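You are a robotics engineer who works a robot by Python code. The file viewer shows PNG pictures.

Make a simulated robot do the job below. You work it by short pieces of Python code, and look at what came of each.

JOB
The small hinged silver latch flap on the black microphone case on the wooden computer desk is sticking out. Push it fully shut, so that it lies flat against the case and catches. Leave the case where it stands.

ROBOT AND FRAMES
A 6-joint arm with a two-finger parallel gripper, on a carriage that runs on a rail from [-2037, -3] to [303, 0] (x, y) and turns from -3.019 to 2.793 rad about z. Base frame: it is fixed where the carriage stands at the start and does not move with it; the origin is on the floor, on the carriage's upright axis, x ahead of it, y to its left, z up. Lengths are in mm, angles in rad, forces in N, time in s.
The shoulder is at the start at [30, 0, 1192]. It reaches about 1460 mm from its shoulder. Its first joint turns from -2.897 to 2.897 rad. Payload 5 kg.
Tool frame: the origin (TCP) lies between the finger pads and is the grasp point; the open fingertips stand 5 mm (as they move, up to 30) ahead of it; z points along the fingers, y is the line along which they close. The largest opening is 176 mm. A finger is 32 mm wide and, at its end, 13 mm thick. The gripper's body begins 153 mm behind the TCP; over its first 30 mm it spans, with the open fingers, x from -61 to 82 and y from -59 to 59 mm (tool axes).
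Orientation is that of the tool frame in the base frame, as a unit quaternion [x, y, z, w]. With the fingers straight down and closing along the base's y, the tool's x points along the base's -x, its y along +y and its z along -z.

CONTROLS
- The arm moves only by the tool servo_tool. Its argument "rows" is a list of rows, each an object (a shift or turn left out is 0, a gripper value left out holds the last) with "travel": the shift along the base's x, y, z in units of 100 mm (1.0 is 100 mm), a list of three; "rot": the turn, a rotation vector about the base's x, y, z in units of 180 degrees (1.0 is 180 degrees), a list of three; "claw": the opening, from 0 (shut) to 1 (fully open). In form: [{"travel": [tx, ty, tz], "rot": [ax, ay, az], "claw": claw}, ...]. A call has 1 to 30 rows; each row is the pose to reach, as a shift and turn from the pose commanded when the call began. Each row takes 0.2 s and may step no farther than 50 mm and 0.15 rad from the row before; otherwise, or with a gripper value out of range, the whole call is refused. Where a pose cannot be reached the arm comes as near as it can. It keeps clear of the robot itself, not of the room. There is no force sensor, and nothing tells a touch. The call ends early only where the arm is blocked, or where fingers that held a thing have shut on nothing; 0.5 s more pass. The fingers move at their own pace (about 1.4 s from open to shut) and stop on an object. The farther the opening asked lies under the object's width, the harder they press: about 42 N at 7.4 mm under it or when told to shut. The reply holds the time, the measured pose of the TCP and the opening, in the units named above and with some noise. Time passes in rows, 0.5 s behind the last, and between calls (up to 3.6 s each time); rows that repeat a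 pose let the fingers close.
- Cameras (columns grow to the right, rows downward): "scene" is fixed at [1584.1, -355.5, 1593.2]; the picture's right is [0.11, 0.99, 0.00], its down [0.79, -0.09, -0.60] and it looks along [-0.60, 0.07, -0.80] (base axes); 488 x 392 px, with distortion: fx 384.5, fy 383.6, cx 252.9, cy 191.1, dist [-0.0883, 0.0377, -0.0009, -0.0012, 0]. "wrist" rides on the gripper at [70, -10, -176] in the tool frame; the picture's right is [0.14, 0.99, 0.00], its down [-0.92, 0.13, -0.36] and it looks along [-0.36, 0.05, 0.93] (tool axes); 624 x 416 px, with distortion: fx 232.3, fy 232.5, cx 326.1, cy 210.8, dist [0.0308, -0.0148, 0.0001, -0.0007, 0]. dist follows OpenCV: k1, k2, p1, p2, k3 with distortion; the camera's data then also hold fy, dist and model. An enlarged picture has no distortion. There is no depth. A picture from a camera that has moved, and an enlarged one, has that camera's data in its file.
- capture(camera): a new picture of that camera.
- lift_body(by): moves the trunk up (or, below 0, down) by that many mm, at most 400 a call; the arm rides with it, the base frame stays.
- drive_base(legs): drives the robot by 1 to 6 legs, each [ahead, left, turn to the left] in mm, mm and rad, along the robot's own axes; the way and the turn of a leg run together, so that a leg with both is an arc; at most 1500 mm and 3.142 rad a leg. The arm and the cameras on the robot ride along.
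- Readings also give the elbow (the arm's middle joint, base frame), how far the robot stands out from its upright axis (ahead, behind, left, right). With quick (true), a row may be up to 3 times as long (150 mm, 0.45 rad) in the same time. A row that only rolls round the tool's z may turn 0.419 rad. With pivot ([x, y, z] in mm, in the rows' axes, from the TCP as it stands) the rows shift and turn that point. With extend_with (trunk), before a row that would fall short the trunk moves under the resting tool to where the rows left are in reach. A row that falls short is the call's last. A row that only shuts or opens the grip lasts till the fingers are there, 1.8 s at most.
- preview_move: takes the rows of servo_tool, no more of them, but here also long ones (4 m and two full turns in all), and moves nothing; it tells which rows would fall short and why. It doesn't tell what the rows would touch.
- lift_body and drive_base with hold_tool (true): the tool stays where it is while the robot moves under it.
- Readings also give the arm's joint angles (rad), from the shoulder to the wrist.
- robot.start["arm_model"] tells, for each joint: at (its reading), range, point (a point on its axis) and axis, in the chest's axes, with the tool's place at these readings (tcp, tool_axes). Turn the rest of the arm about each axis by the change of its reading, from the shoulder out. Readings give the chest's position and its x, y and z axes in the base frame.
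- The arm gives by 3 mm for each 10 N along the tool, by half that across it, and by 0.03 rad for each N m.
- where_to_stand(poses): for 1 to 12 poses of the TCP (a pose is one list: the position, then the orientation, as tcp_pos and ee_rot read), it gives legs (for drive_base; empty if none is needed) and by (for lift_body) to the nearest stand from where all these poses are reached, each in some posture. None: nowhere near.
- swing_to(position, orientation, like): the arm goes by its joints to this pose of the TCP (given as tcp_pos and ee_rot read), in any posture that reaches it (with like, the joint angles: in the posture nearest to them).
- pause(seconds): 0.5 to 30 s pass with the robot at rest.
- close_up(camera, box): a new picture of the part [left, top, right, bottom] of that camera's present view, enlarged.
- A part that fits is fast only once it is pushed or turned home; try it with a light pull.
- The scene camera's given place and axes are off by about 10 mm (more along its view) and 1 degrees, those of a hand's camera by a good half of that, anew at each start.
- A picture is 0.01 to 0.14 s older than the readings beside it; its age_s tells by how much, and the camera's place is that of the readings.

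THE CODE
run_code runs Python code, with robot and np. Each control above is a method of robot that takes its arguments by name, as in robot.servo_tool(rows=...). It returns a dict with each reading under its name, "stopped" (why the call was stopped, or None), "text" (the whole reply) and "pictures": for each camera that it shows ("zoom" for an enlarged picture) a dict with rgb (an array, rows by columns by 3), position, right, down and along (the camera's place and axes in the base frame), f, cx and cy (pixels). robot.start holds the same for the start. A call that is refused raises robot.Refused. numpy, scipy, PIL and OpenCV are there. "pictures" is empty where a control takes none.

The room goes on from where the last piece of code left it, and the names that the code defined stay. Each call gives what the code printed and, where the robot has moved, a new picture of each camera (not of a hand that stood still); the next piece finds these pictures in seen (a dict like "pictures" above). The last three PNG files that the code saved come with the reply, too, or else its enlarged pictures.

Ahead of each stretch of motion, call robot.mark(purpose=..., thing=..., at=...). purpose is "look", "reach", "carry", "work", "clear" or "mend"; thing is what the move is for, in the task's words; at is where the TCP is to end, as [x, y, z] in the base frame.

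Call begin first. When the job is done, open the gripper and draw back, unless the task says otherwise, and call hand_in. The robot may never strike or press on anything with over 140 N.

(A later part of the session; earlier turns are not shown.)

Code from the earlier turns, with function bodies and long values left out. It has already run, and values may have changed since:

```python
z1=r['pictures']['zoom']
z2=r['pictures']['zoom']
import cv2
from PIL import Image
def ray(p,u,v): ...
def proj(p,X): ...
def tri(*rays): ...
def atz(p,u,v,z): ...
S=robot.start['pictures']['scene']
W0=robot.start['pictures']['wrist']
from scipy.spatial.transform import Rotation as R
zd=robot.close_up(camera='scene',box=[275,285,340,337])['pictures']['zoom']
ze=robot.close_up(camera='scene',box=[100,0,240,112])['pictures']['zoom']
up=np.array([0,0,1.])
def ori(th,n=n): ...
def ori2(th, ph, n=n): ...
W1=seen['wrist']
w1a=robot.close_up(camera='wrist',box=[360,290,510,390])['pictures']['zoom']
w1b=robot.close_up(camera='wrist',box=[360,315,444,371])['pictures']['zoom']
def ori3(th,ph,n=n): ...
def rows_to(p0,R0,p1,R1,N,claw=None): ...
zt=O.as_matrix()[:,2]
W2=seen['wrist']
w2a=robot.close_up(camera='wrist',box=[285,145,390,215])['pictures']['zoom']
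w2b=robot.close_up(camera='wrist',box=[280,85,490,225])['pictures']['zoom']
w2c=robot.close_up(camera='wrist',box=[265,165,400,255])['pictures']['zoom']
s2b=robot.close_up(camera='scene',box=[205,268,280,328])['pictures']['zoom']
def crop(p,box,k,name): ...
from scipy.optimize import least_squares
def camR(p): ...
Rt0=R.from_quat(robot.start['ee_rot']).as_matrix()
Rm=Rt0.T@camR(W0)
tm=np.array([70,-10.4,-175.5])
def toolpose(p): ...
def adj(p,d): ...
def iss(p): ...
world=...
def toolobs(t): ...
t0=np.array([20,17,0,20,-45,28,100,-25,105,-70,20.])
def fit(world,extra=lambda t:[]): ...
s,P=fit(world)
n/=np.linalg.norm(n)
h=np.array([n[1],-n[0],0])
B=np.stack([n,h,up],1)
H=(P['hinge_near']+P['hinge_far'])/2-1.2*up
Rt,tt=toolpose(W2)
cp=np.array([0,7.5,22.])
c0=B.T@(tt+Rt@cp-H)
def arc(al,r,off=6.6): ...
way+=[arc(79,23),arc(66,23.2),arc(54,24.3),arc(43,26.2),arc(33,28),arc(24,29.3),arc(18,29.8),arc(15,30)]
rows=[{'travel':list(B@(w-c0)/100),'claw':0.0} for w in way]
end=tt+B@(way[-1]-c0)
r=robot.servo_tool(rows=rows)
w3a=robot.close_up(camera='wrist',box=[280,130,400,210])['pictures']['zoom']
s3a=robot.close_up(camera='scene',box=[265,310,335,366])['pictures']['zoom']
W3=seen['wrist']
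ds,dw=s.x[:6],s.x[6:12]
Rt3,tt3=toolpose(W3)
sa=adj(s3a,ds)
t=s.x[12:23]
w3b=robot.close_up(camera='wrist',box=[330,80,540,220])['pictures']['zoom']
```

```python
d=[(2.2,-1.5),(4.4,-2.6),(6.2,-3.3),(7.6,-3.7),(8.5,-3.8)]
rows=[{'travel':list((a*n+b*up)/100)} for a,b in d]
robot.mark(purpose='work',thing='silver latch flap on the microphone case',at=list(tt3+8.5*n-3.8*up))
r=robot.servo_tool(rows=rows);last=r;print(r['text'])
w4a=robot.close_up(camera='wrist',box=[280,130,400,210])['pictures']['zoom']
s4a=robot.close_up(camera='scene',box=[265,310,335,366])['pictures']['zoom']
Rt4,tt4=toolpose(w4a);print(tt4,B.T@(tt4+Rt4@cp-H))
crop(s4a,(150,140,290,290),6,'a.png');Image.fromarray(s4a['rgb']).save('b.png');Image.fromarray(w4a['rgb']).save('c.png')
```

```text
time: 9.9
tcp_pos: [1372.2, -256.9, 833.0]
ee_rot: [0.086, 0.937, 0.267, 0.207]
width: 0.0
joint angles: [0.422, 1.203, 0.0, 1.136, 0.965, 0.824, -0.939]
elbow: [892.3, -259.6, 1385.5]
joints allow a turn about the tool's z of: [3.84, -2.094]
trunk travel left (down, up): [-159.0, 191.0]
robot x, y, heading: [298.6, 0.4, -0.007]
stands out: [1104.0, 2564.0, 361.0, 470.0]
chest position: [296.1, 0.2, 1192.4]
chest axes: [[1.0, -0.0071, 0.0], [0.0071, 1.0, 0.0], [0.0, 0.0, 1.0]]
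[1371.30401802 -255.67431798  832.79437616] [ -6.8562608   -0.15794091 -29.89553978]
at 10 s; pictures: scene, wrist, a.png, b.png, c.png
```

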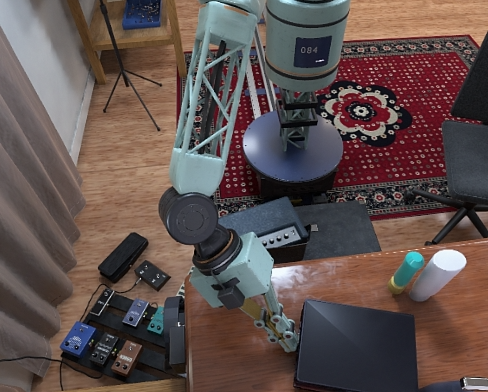

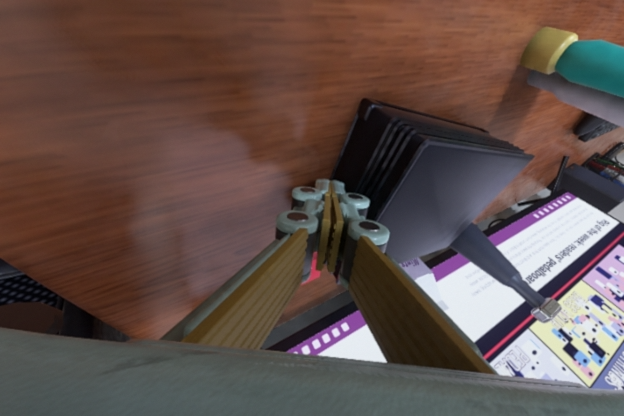

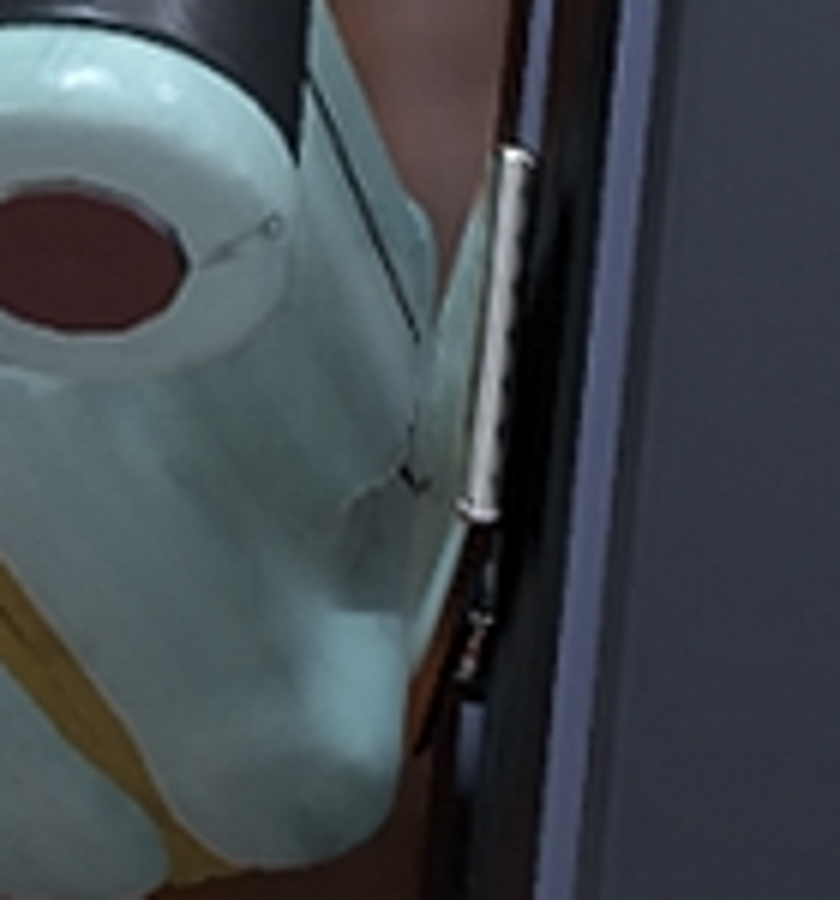

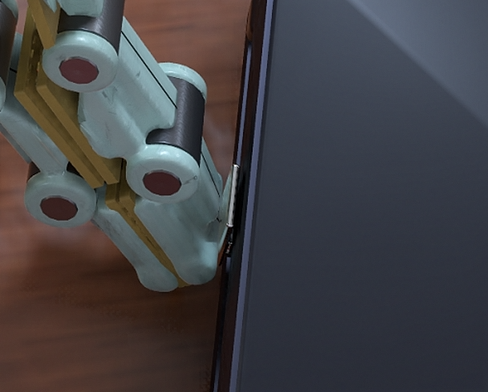

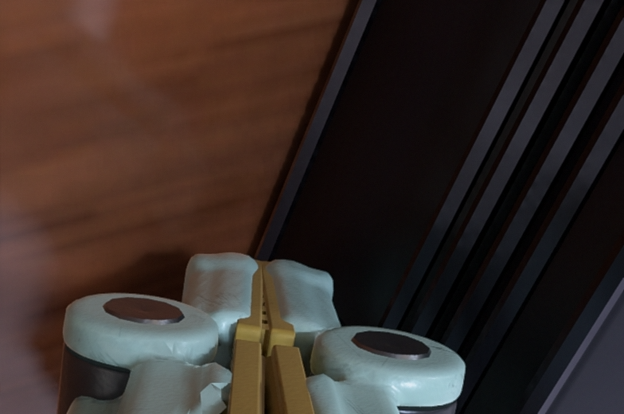

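```python
robot.mark(purpose='work',thing='silver latch flap on the microphone case',at=list(tt4+1.2*n))
r=robot.servo_tool(rows=[{'travel':list(0.7*n/100)},{'travel':list(1.2*n/100)}]);last=r;print(r['tcp_pos'],r['stopped'])
w5a=robot.close_up(camera='wrist',box=[280,130,400,210])['pictures']['zoom']
s5a=robot.close_up(camera='scene',box=[265,310,335,366])['pictures']['zoom']
Rt5,tt5=toolpose(w5a);print(tt5,B.T@(tt5+Rt5@cp-H))
def shift(a,b,box):
    g=lambda p:cv2.GaussianBlur(cv2.cvtColor(p['rgb'],cv2.COLOR_RGB2GRAY).astype(np.float32),(0,0),1)
    x0,y0,x1,y1=box;M=np.array([[1,0,x0],[0,1,y0]],np.float32)
    c,M=cv2.findTransformECC(g(a)[y0:y1,x0:x1],g(b),M,cv2.MOTION_TRANSLATION)
    return (M[:,2]-(x0,y0)).round(2),round(c,3)
print('case',shift(z2,s4a,(240,0,290,120)),shift(z2,s5a,(240,0,290,120)),shift(z2,s5a,(215,310,270,385)))
print('hub',shift(s4a,s5a,(130,150,195,205)),'tip',shift(s4a,s5a,(140,255,210,298)))
crop(s4a,(150,140,290,290),6,'a.png');crop(s5a,(150,140,290,290),6,'b.png');Image.fromarray(s5a['rgb']).save('c.png')
```

```text
[1372.3, -256.7, 833.0] None
[1371.32801289 -255.52077315  832.7267597 ] [ -6.71527335  -0.169509   -29.97823391]
case (array([-0.06,  0.18]), 0.995) (array([-0.06,  0.33]), 0.994) (array([  1.96, -22.64]), 0.837)
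hub (array([1.1, 0.4]), 0.999) tip (array([1.25, 0.26]), 0.996)
at 10 s; pictures: scene, wrist, a.png, b.png, c.png
```

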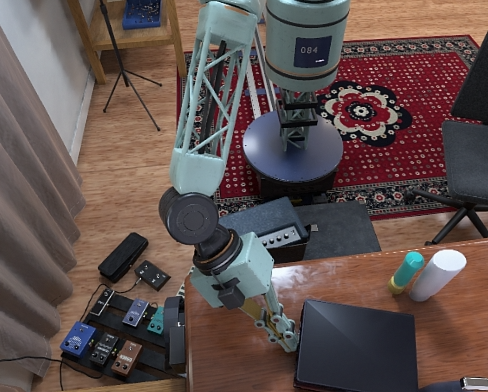

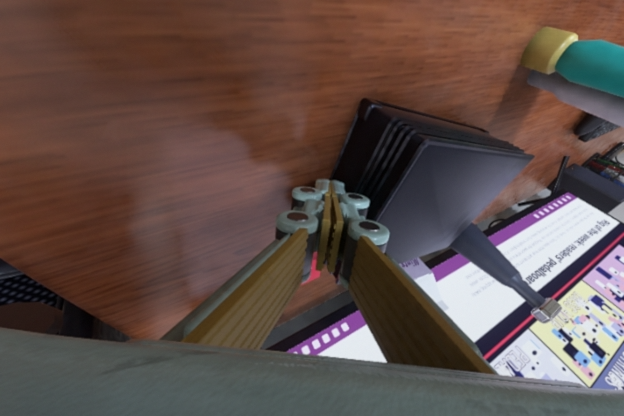

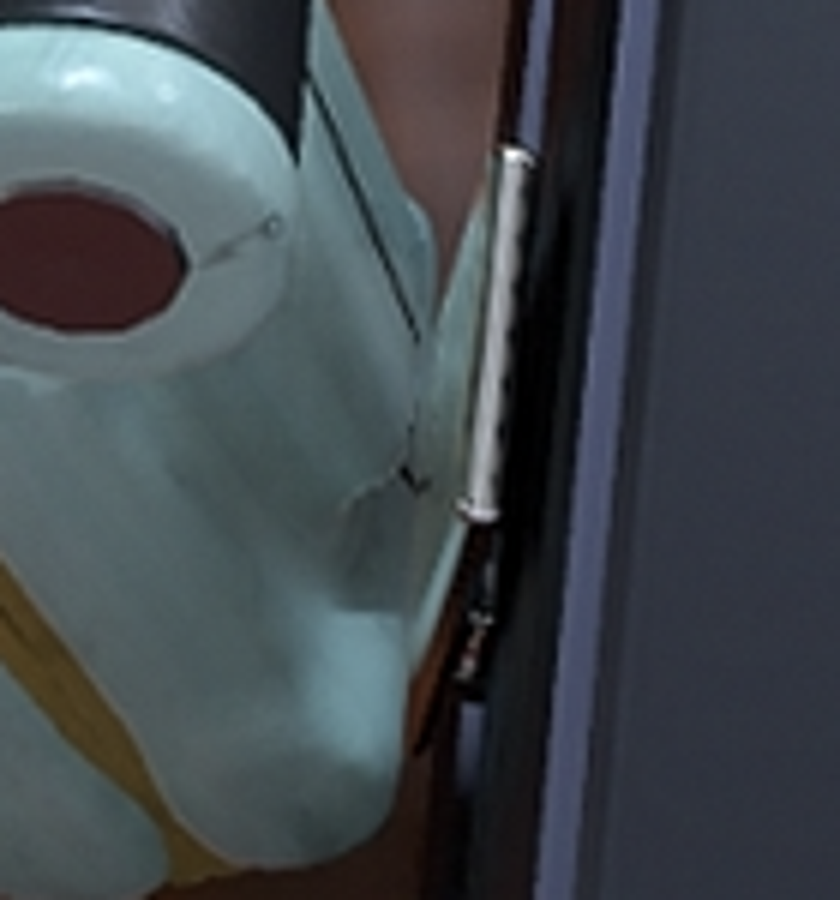

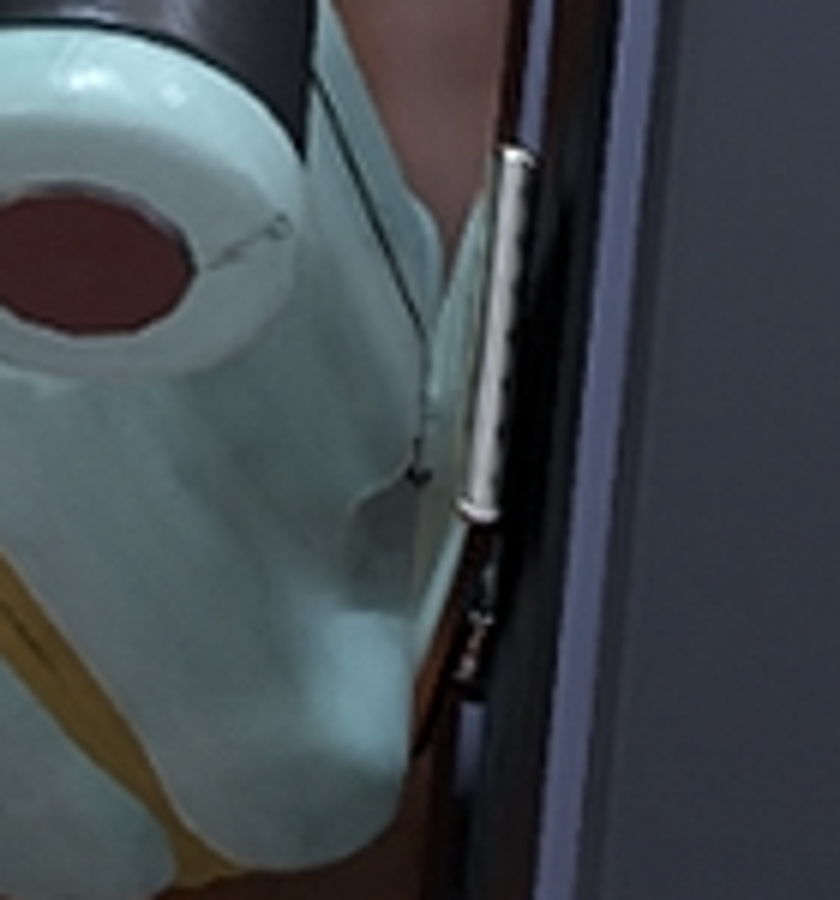

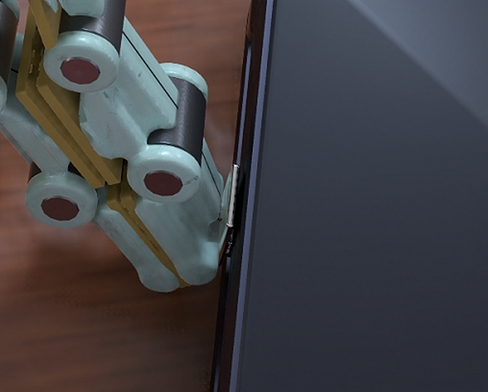

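```python
D=-zt*135-n*15
pts=[-4*n+1*up,-14*n+8*up+D*0.02,D*0.25-6*n,D*0.46-3*n,D*0.67,D*0.84,D*0.95,D]
cl=[0,0,0,1,1,1,1,1]
rows=[{'travel':list(p/100),'claw':float(c)} for p,c in zip(pts,cl)]
robot.mark(purpose='clear',thing='silver latch flap on the microphone case',at=list(tt5+D))
r=robot.servo_tool(rows=rows);last=r;print(r['text'])
w6a=robot.close_up(camera='wrist',box=[280,125,385,195])['pictures']['zoom']
s6a=robot.close_up(camera='scene',box=[265,310,335,366])['pictures']['zoom']
s6b=robot.close_up(camera='scene',box=[260,280,430,392])['pictures']['zoom']
print('case',shift(z1,s6b,(400,140,460,200)),shift(z1,s6b,(88,325,140,372)))
```

```text
time: 12.8
tcp_pos: [1308.2, -331.3, 936.2]
ee_rot: [0.086, 0.937, 0.268, 0.206]
width: 175.7
joint angles: [0.52, 1.059, 0.0, 1.237, 0.909, 0.908, -0.953]
elbow: [831.7, -297.1, 1472.7]
joints allow a turn about the tool's z of: [3.84, -1.92]
trunk travel left (down, up): [-159.0, 191.0]
robot x, y, heading: [298.7, 0.4, -0.007]
stands out: [1035.0, 2564.0, 361.0, 548.0]
chest position: [296.0, 0.3, 1192.3]
chest axes: [[1.0, -0.0069, 0.0001], [0.0069, 1.0, -0.0001], [-0.0001, 0.0001, 1.0]]
case (array([ 0.16, -0.13]), 0.999) (array([-0.23, -0.13]), 0.989)
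at 13 s; pictures: scene, wrist, 070_zoom.png, 071_zoom.png, 072_zoom.png
```

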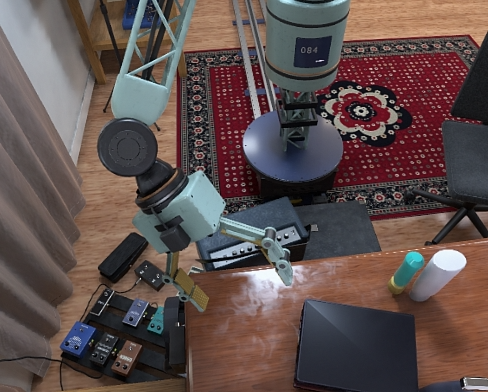

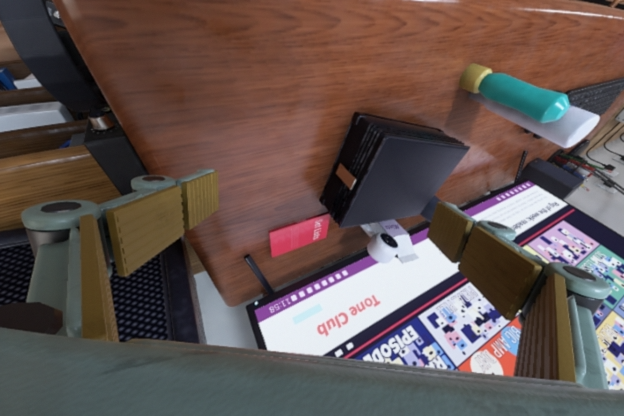

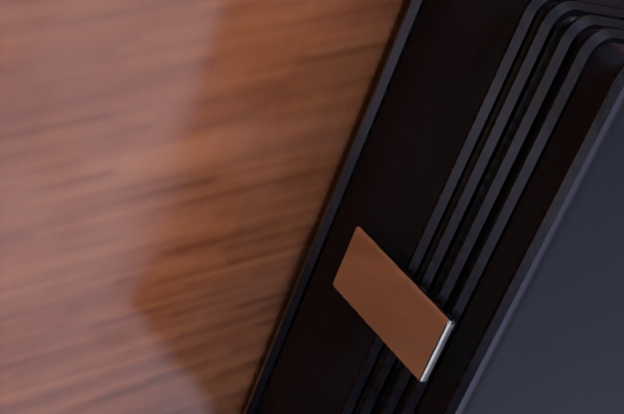

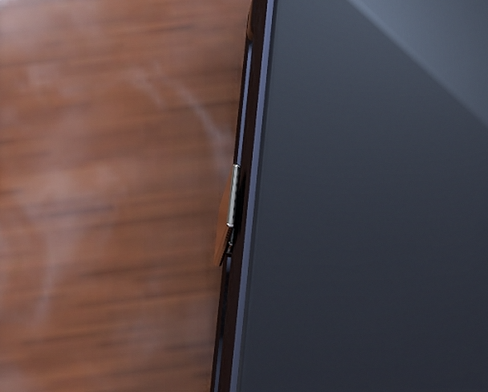

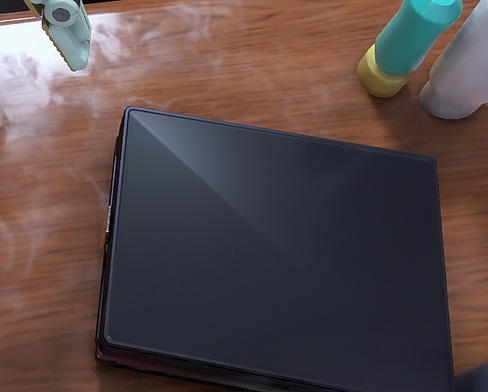

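```python
wa=adj(w6a,dw)
for al in (6,3,0,-3):
    pts=[H+B@(arc(al,rr_,1.2)+np.array([0,hh,0])) for hh in (-8.7,8.7) for rr_ in (0,40.6)]
    q=proj(wa,np.array(pts));print(al,q.round(1).tolist(),np.degrees(np.arctan2(*(q[0]-q[1])[::-1])).round(1),np.degrees(np.arctan2(*(q[2]-q[3])[::-1])).round(1))
print('seen',np.degrees(np.arctan2(321-227,449-357)),np.degrees(np.arctan2(380-284,420-333)))
crop(s5a,(150,140,290,290),6,'a.png');crop(s6a,(150,140,290,290),6,'b.png');crop(w6a,(310,210,480,400),4,'c.png')
```

```text
6 [[454.1, 319.5], [350.1, 224.8], [424.9, 379.1], [325.6, 283.7]] 42.3 43.9
3 [[454.0, 319.4], [356.3, 224.5], [424.7, 379.0], [331.6, 283.1]] 44.2 45.8
0 [[453.8, 319.2], [362.6, 224.4], [424.6, 378.8], [337.9, 282.9]] 46.1 47.9
-3 [[453.7, 319.0], [369.1, 224.6], [424.5, 378.7], [344.3, 282.8]] 48.2 50.1
seen 45.61605990839923 47.81555668421123
at 13 s; pictures: a.png, b.png, c.png
```

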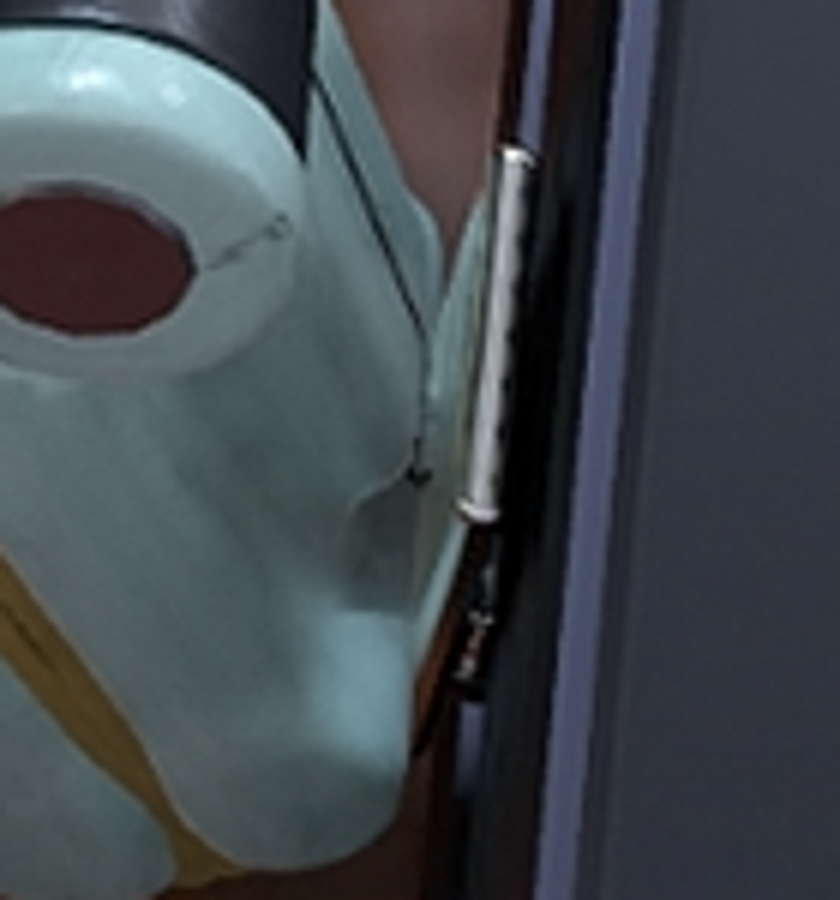

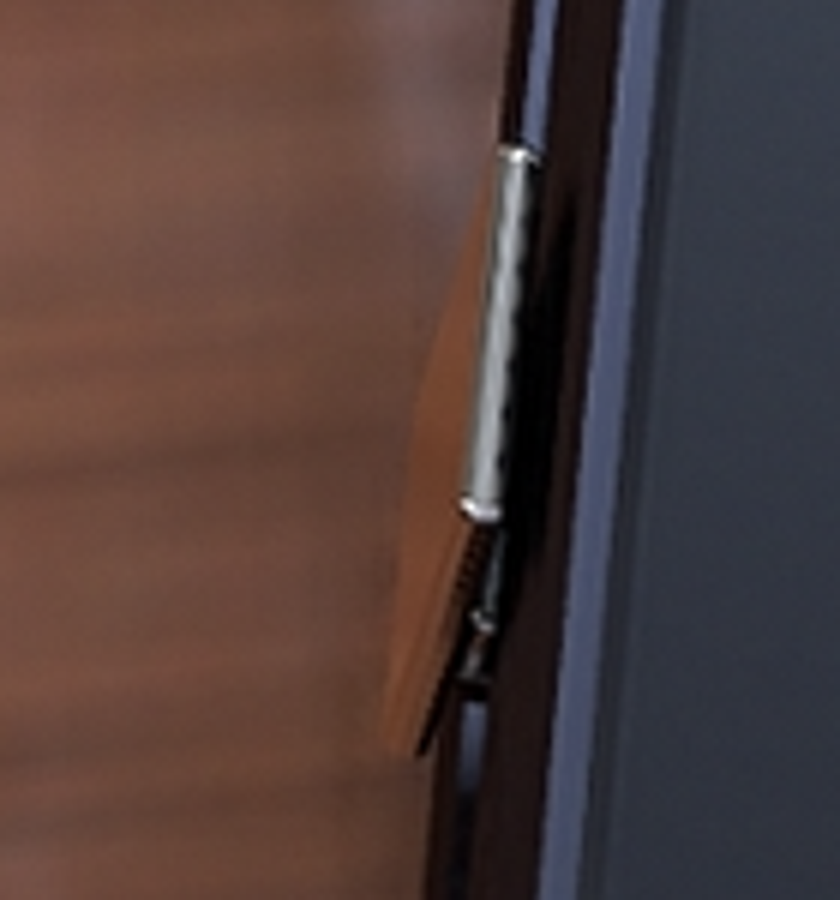

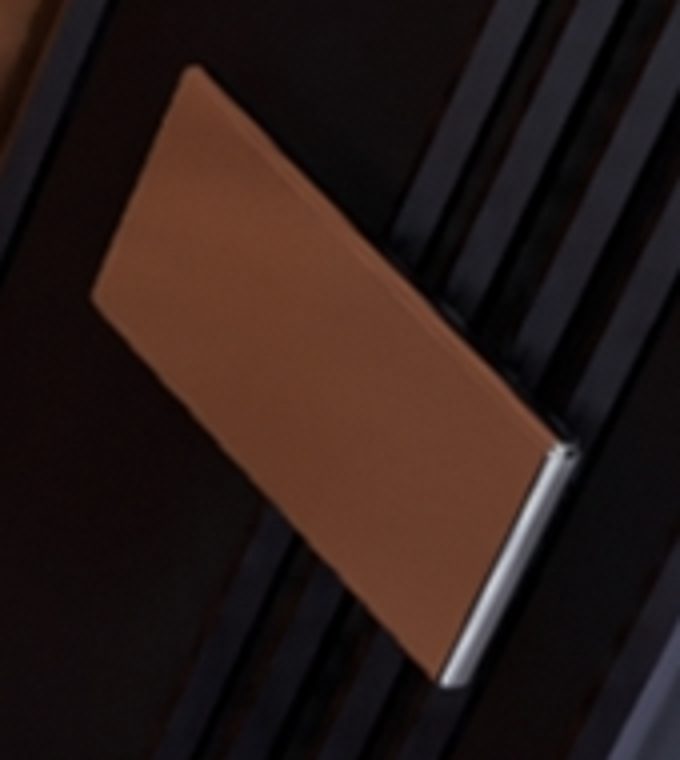

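Request:
hand_in()

```text
Handed in.
```

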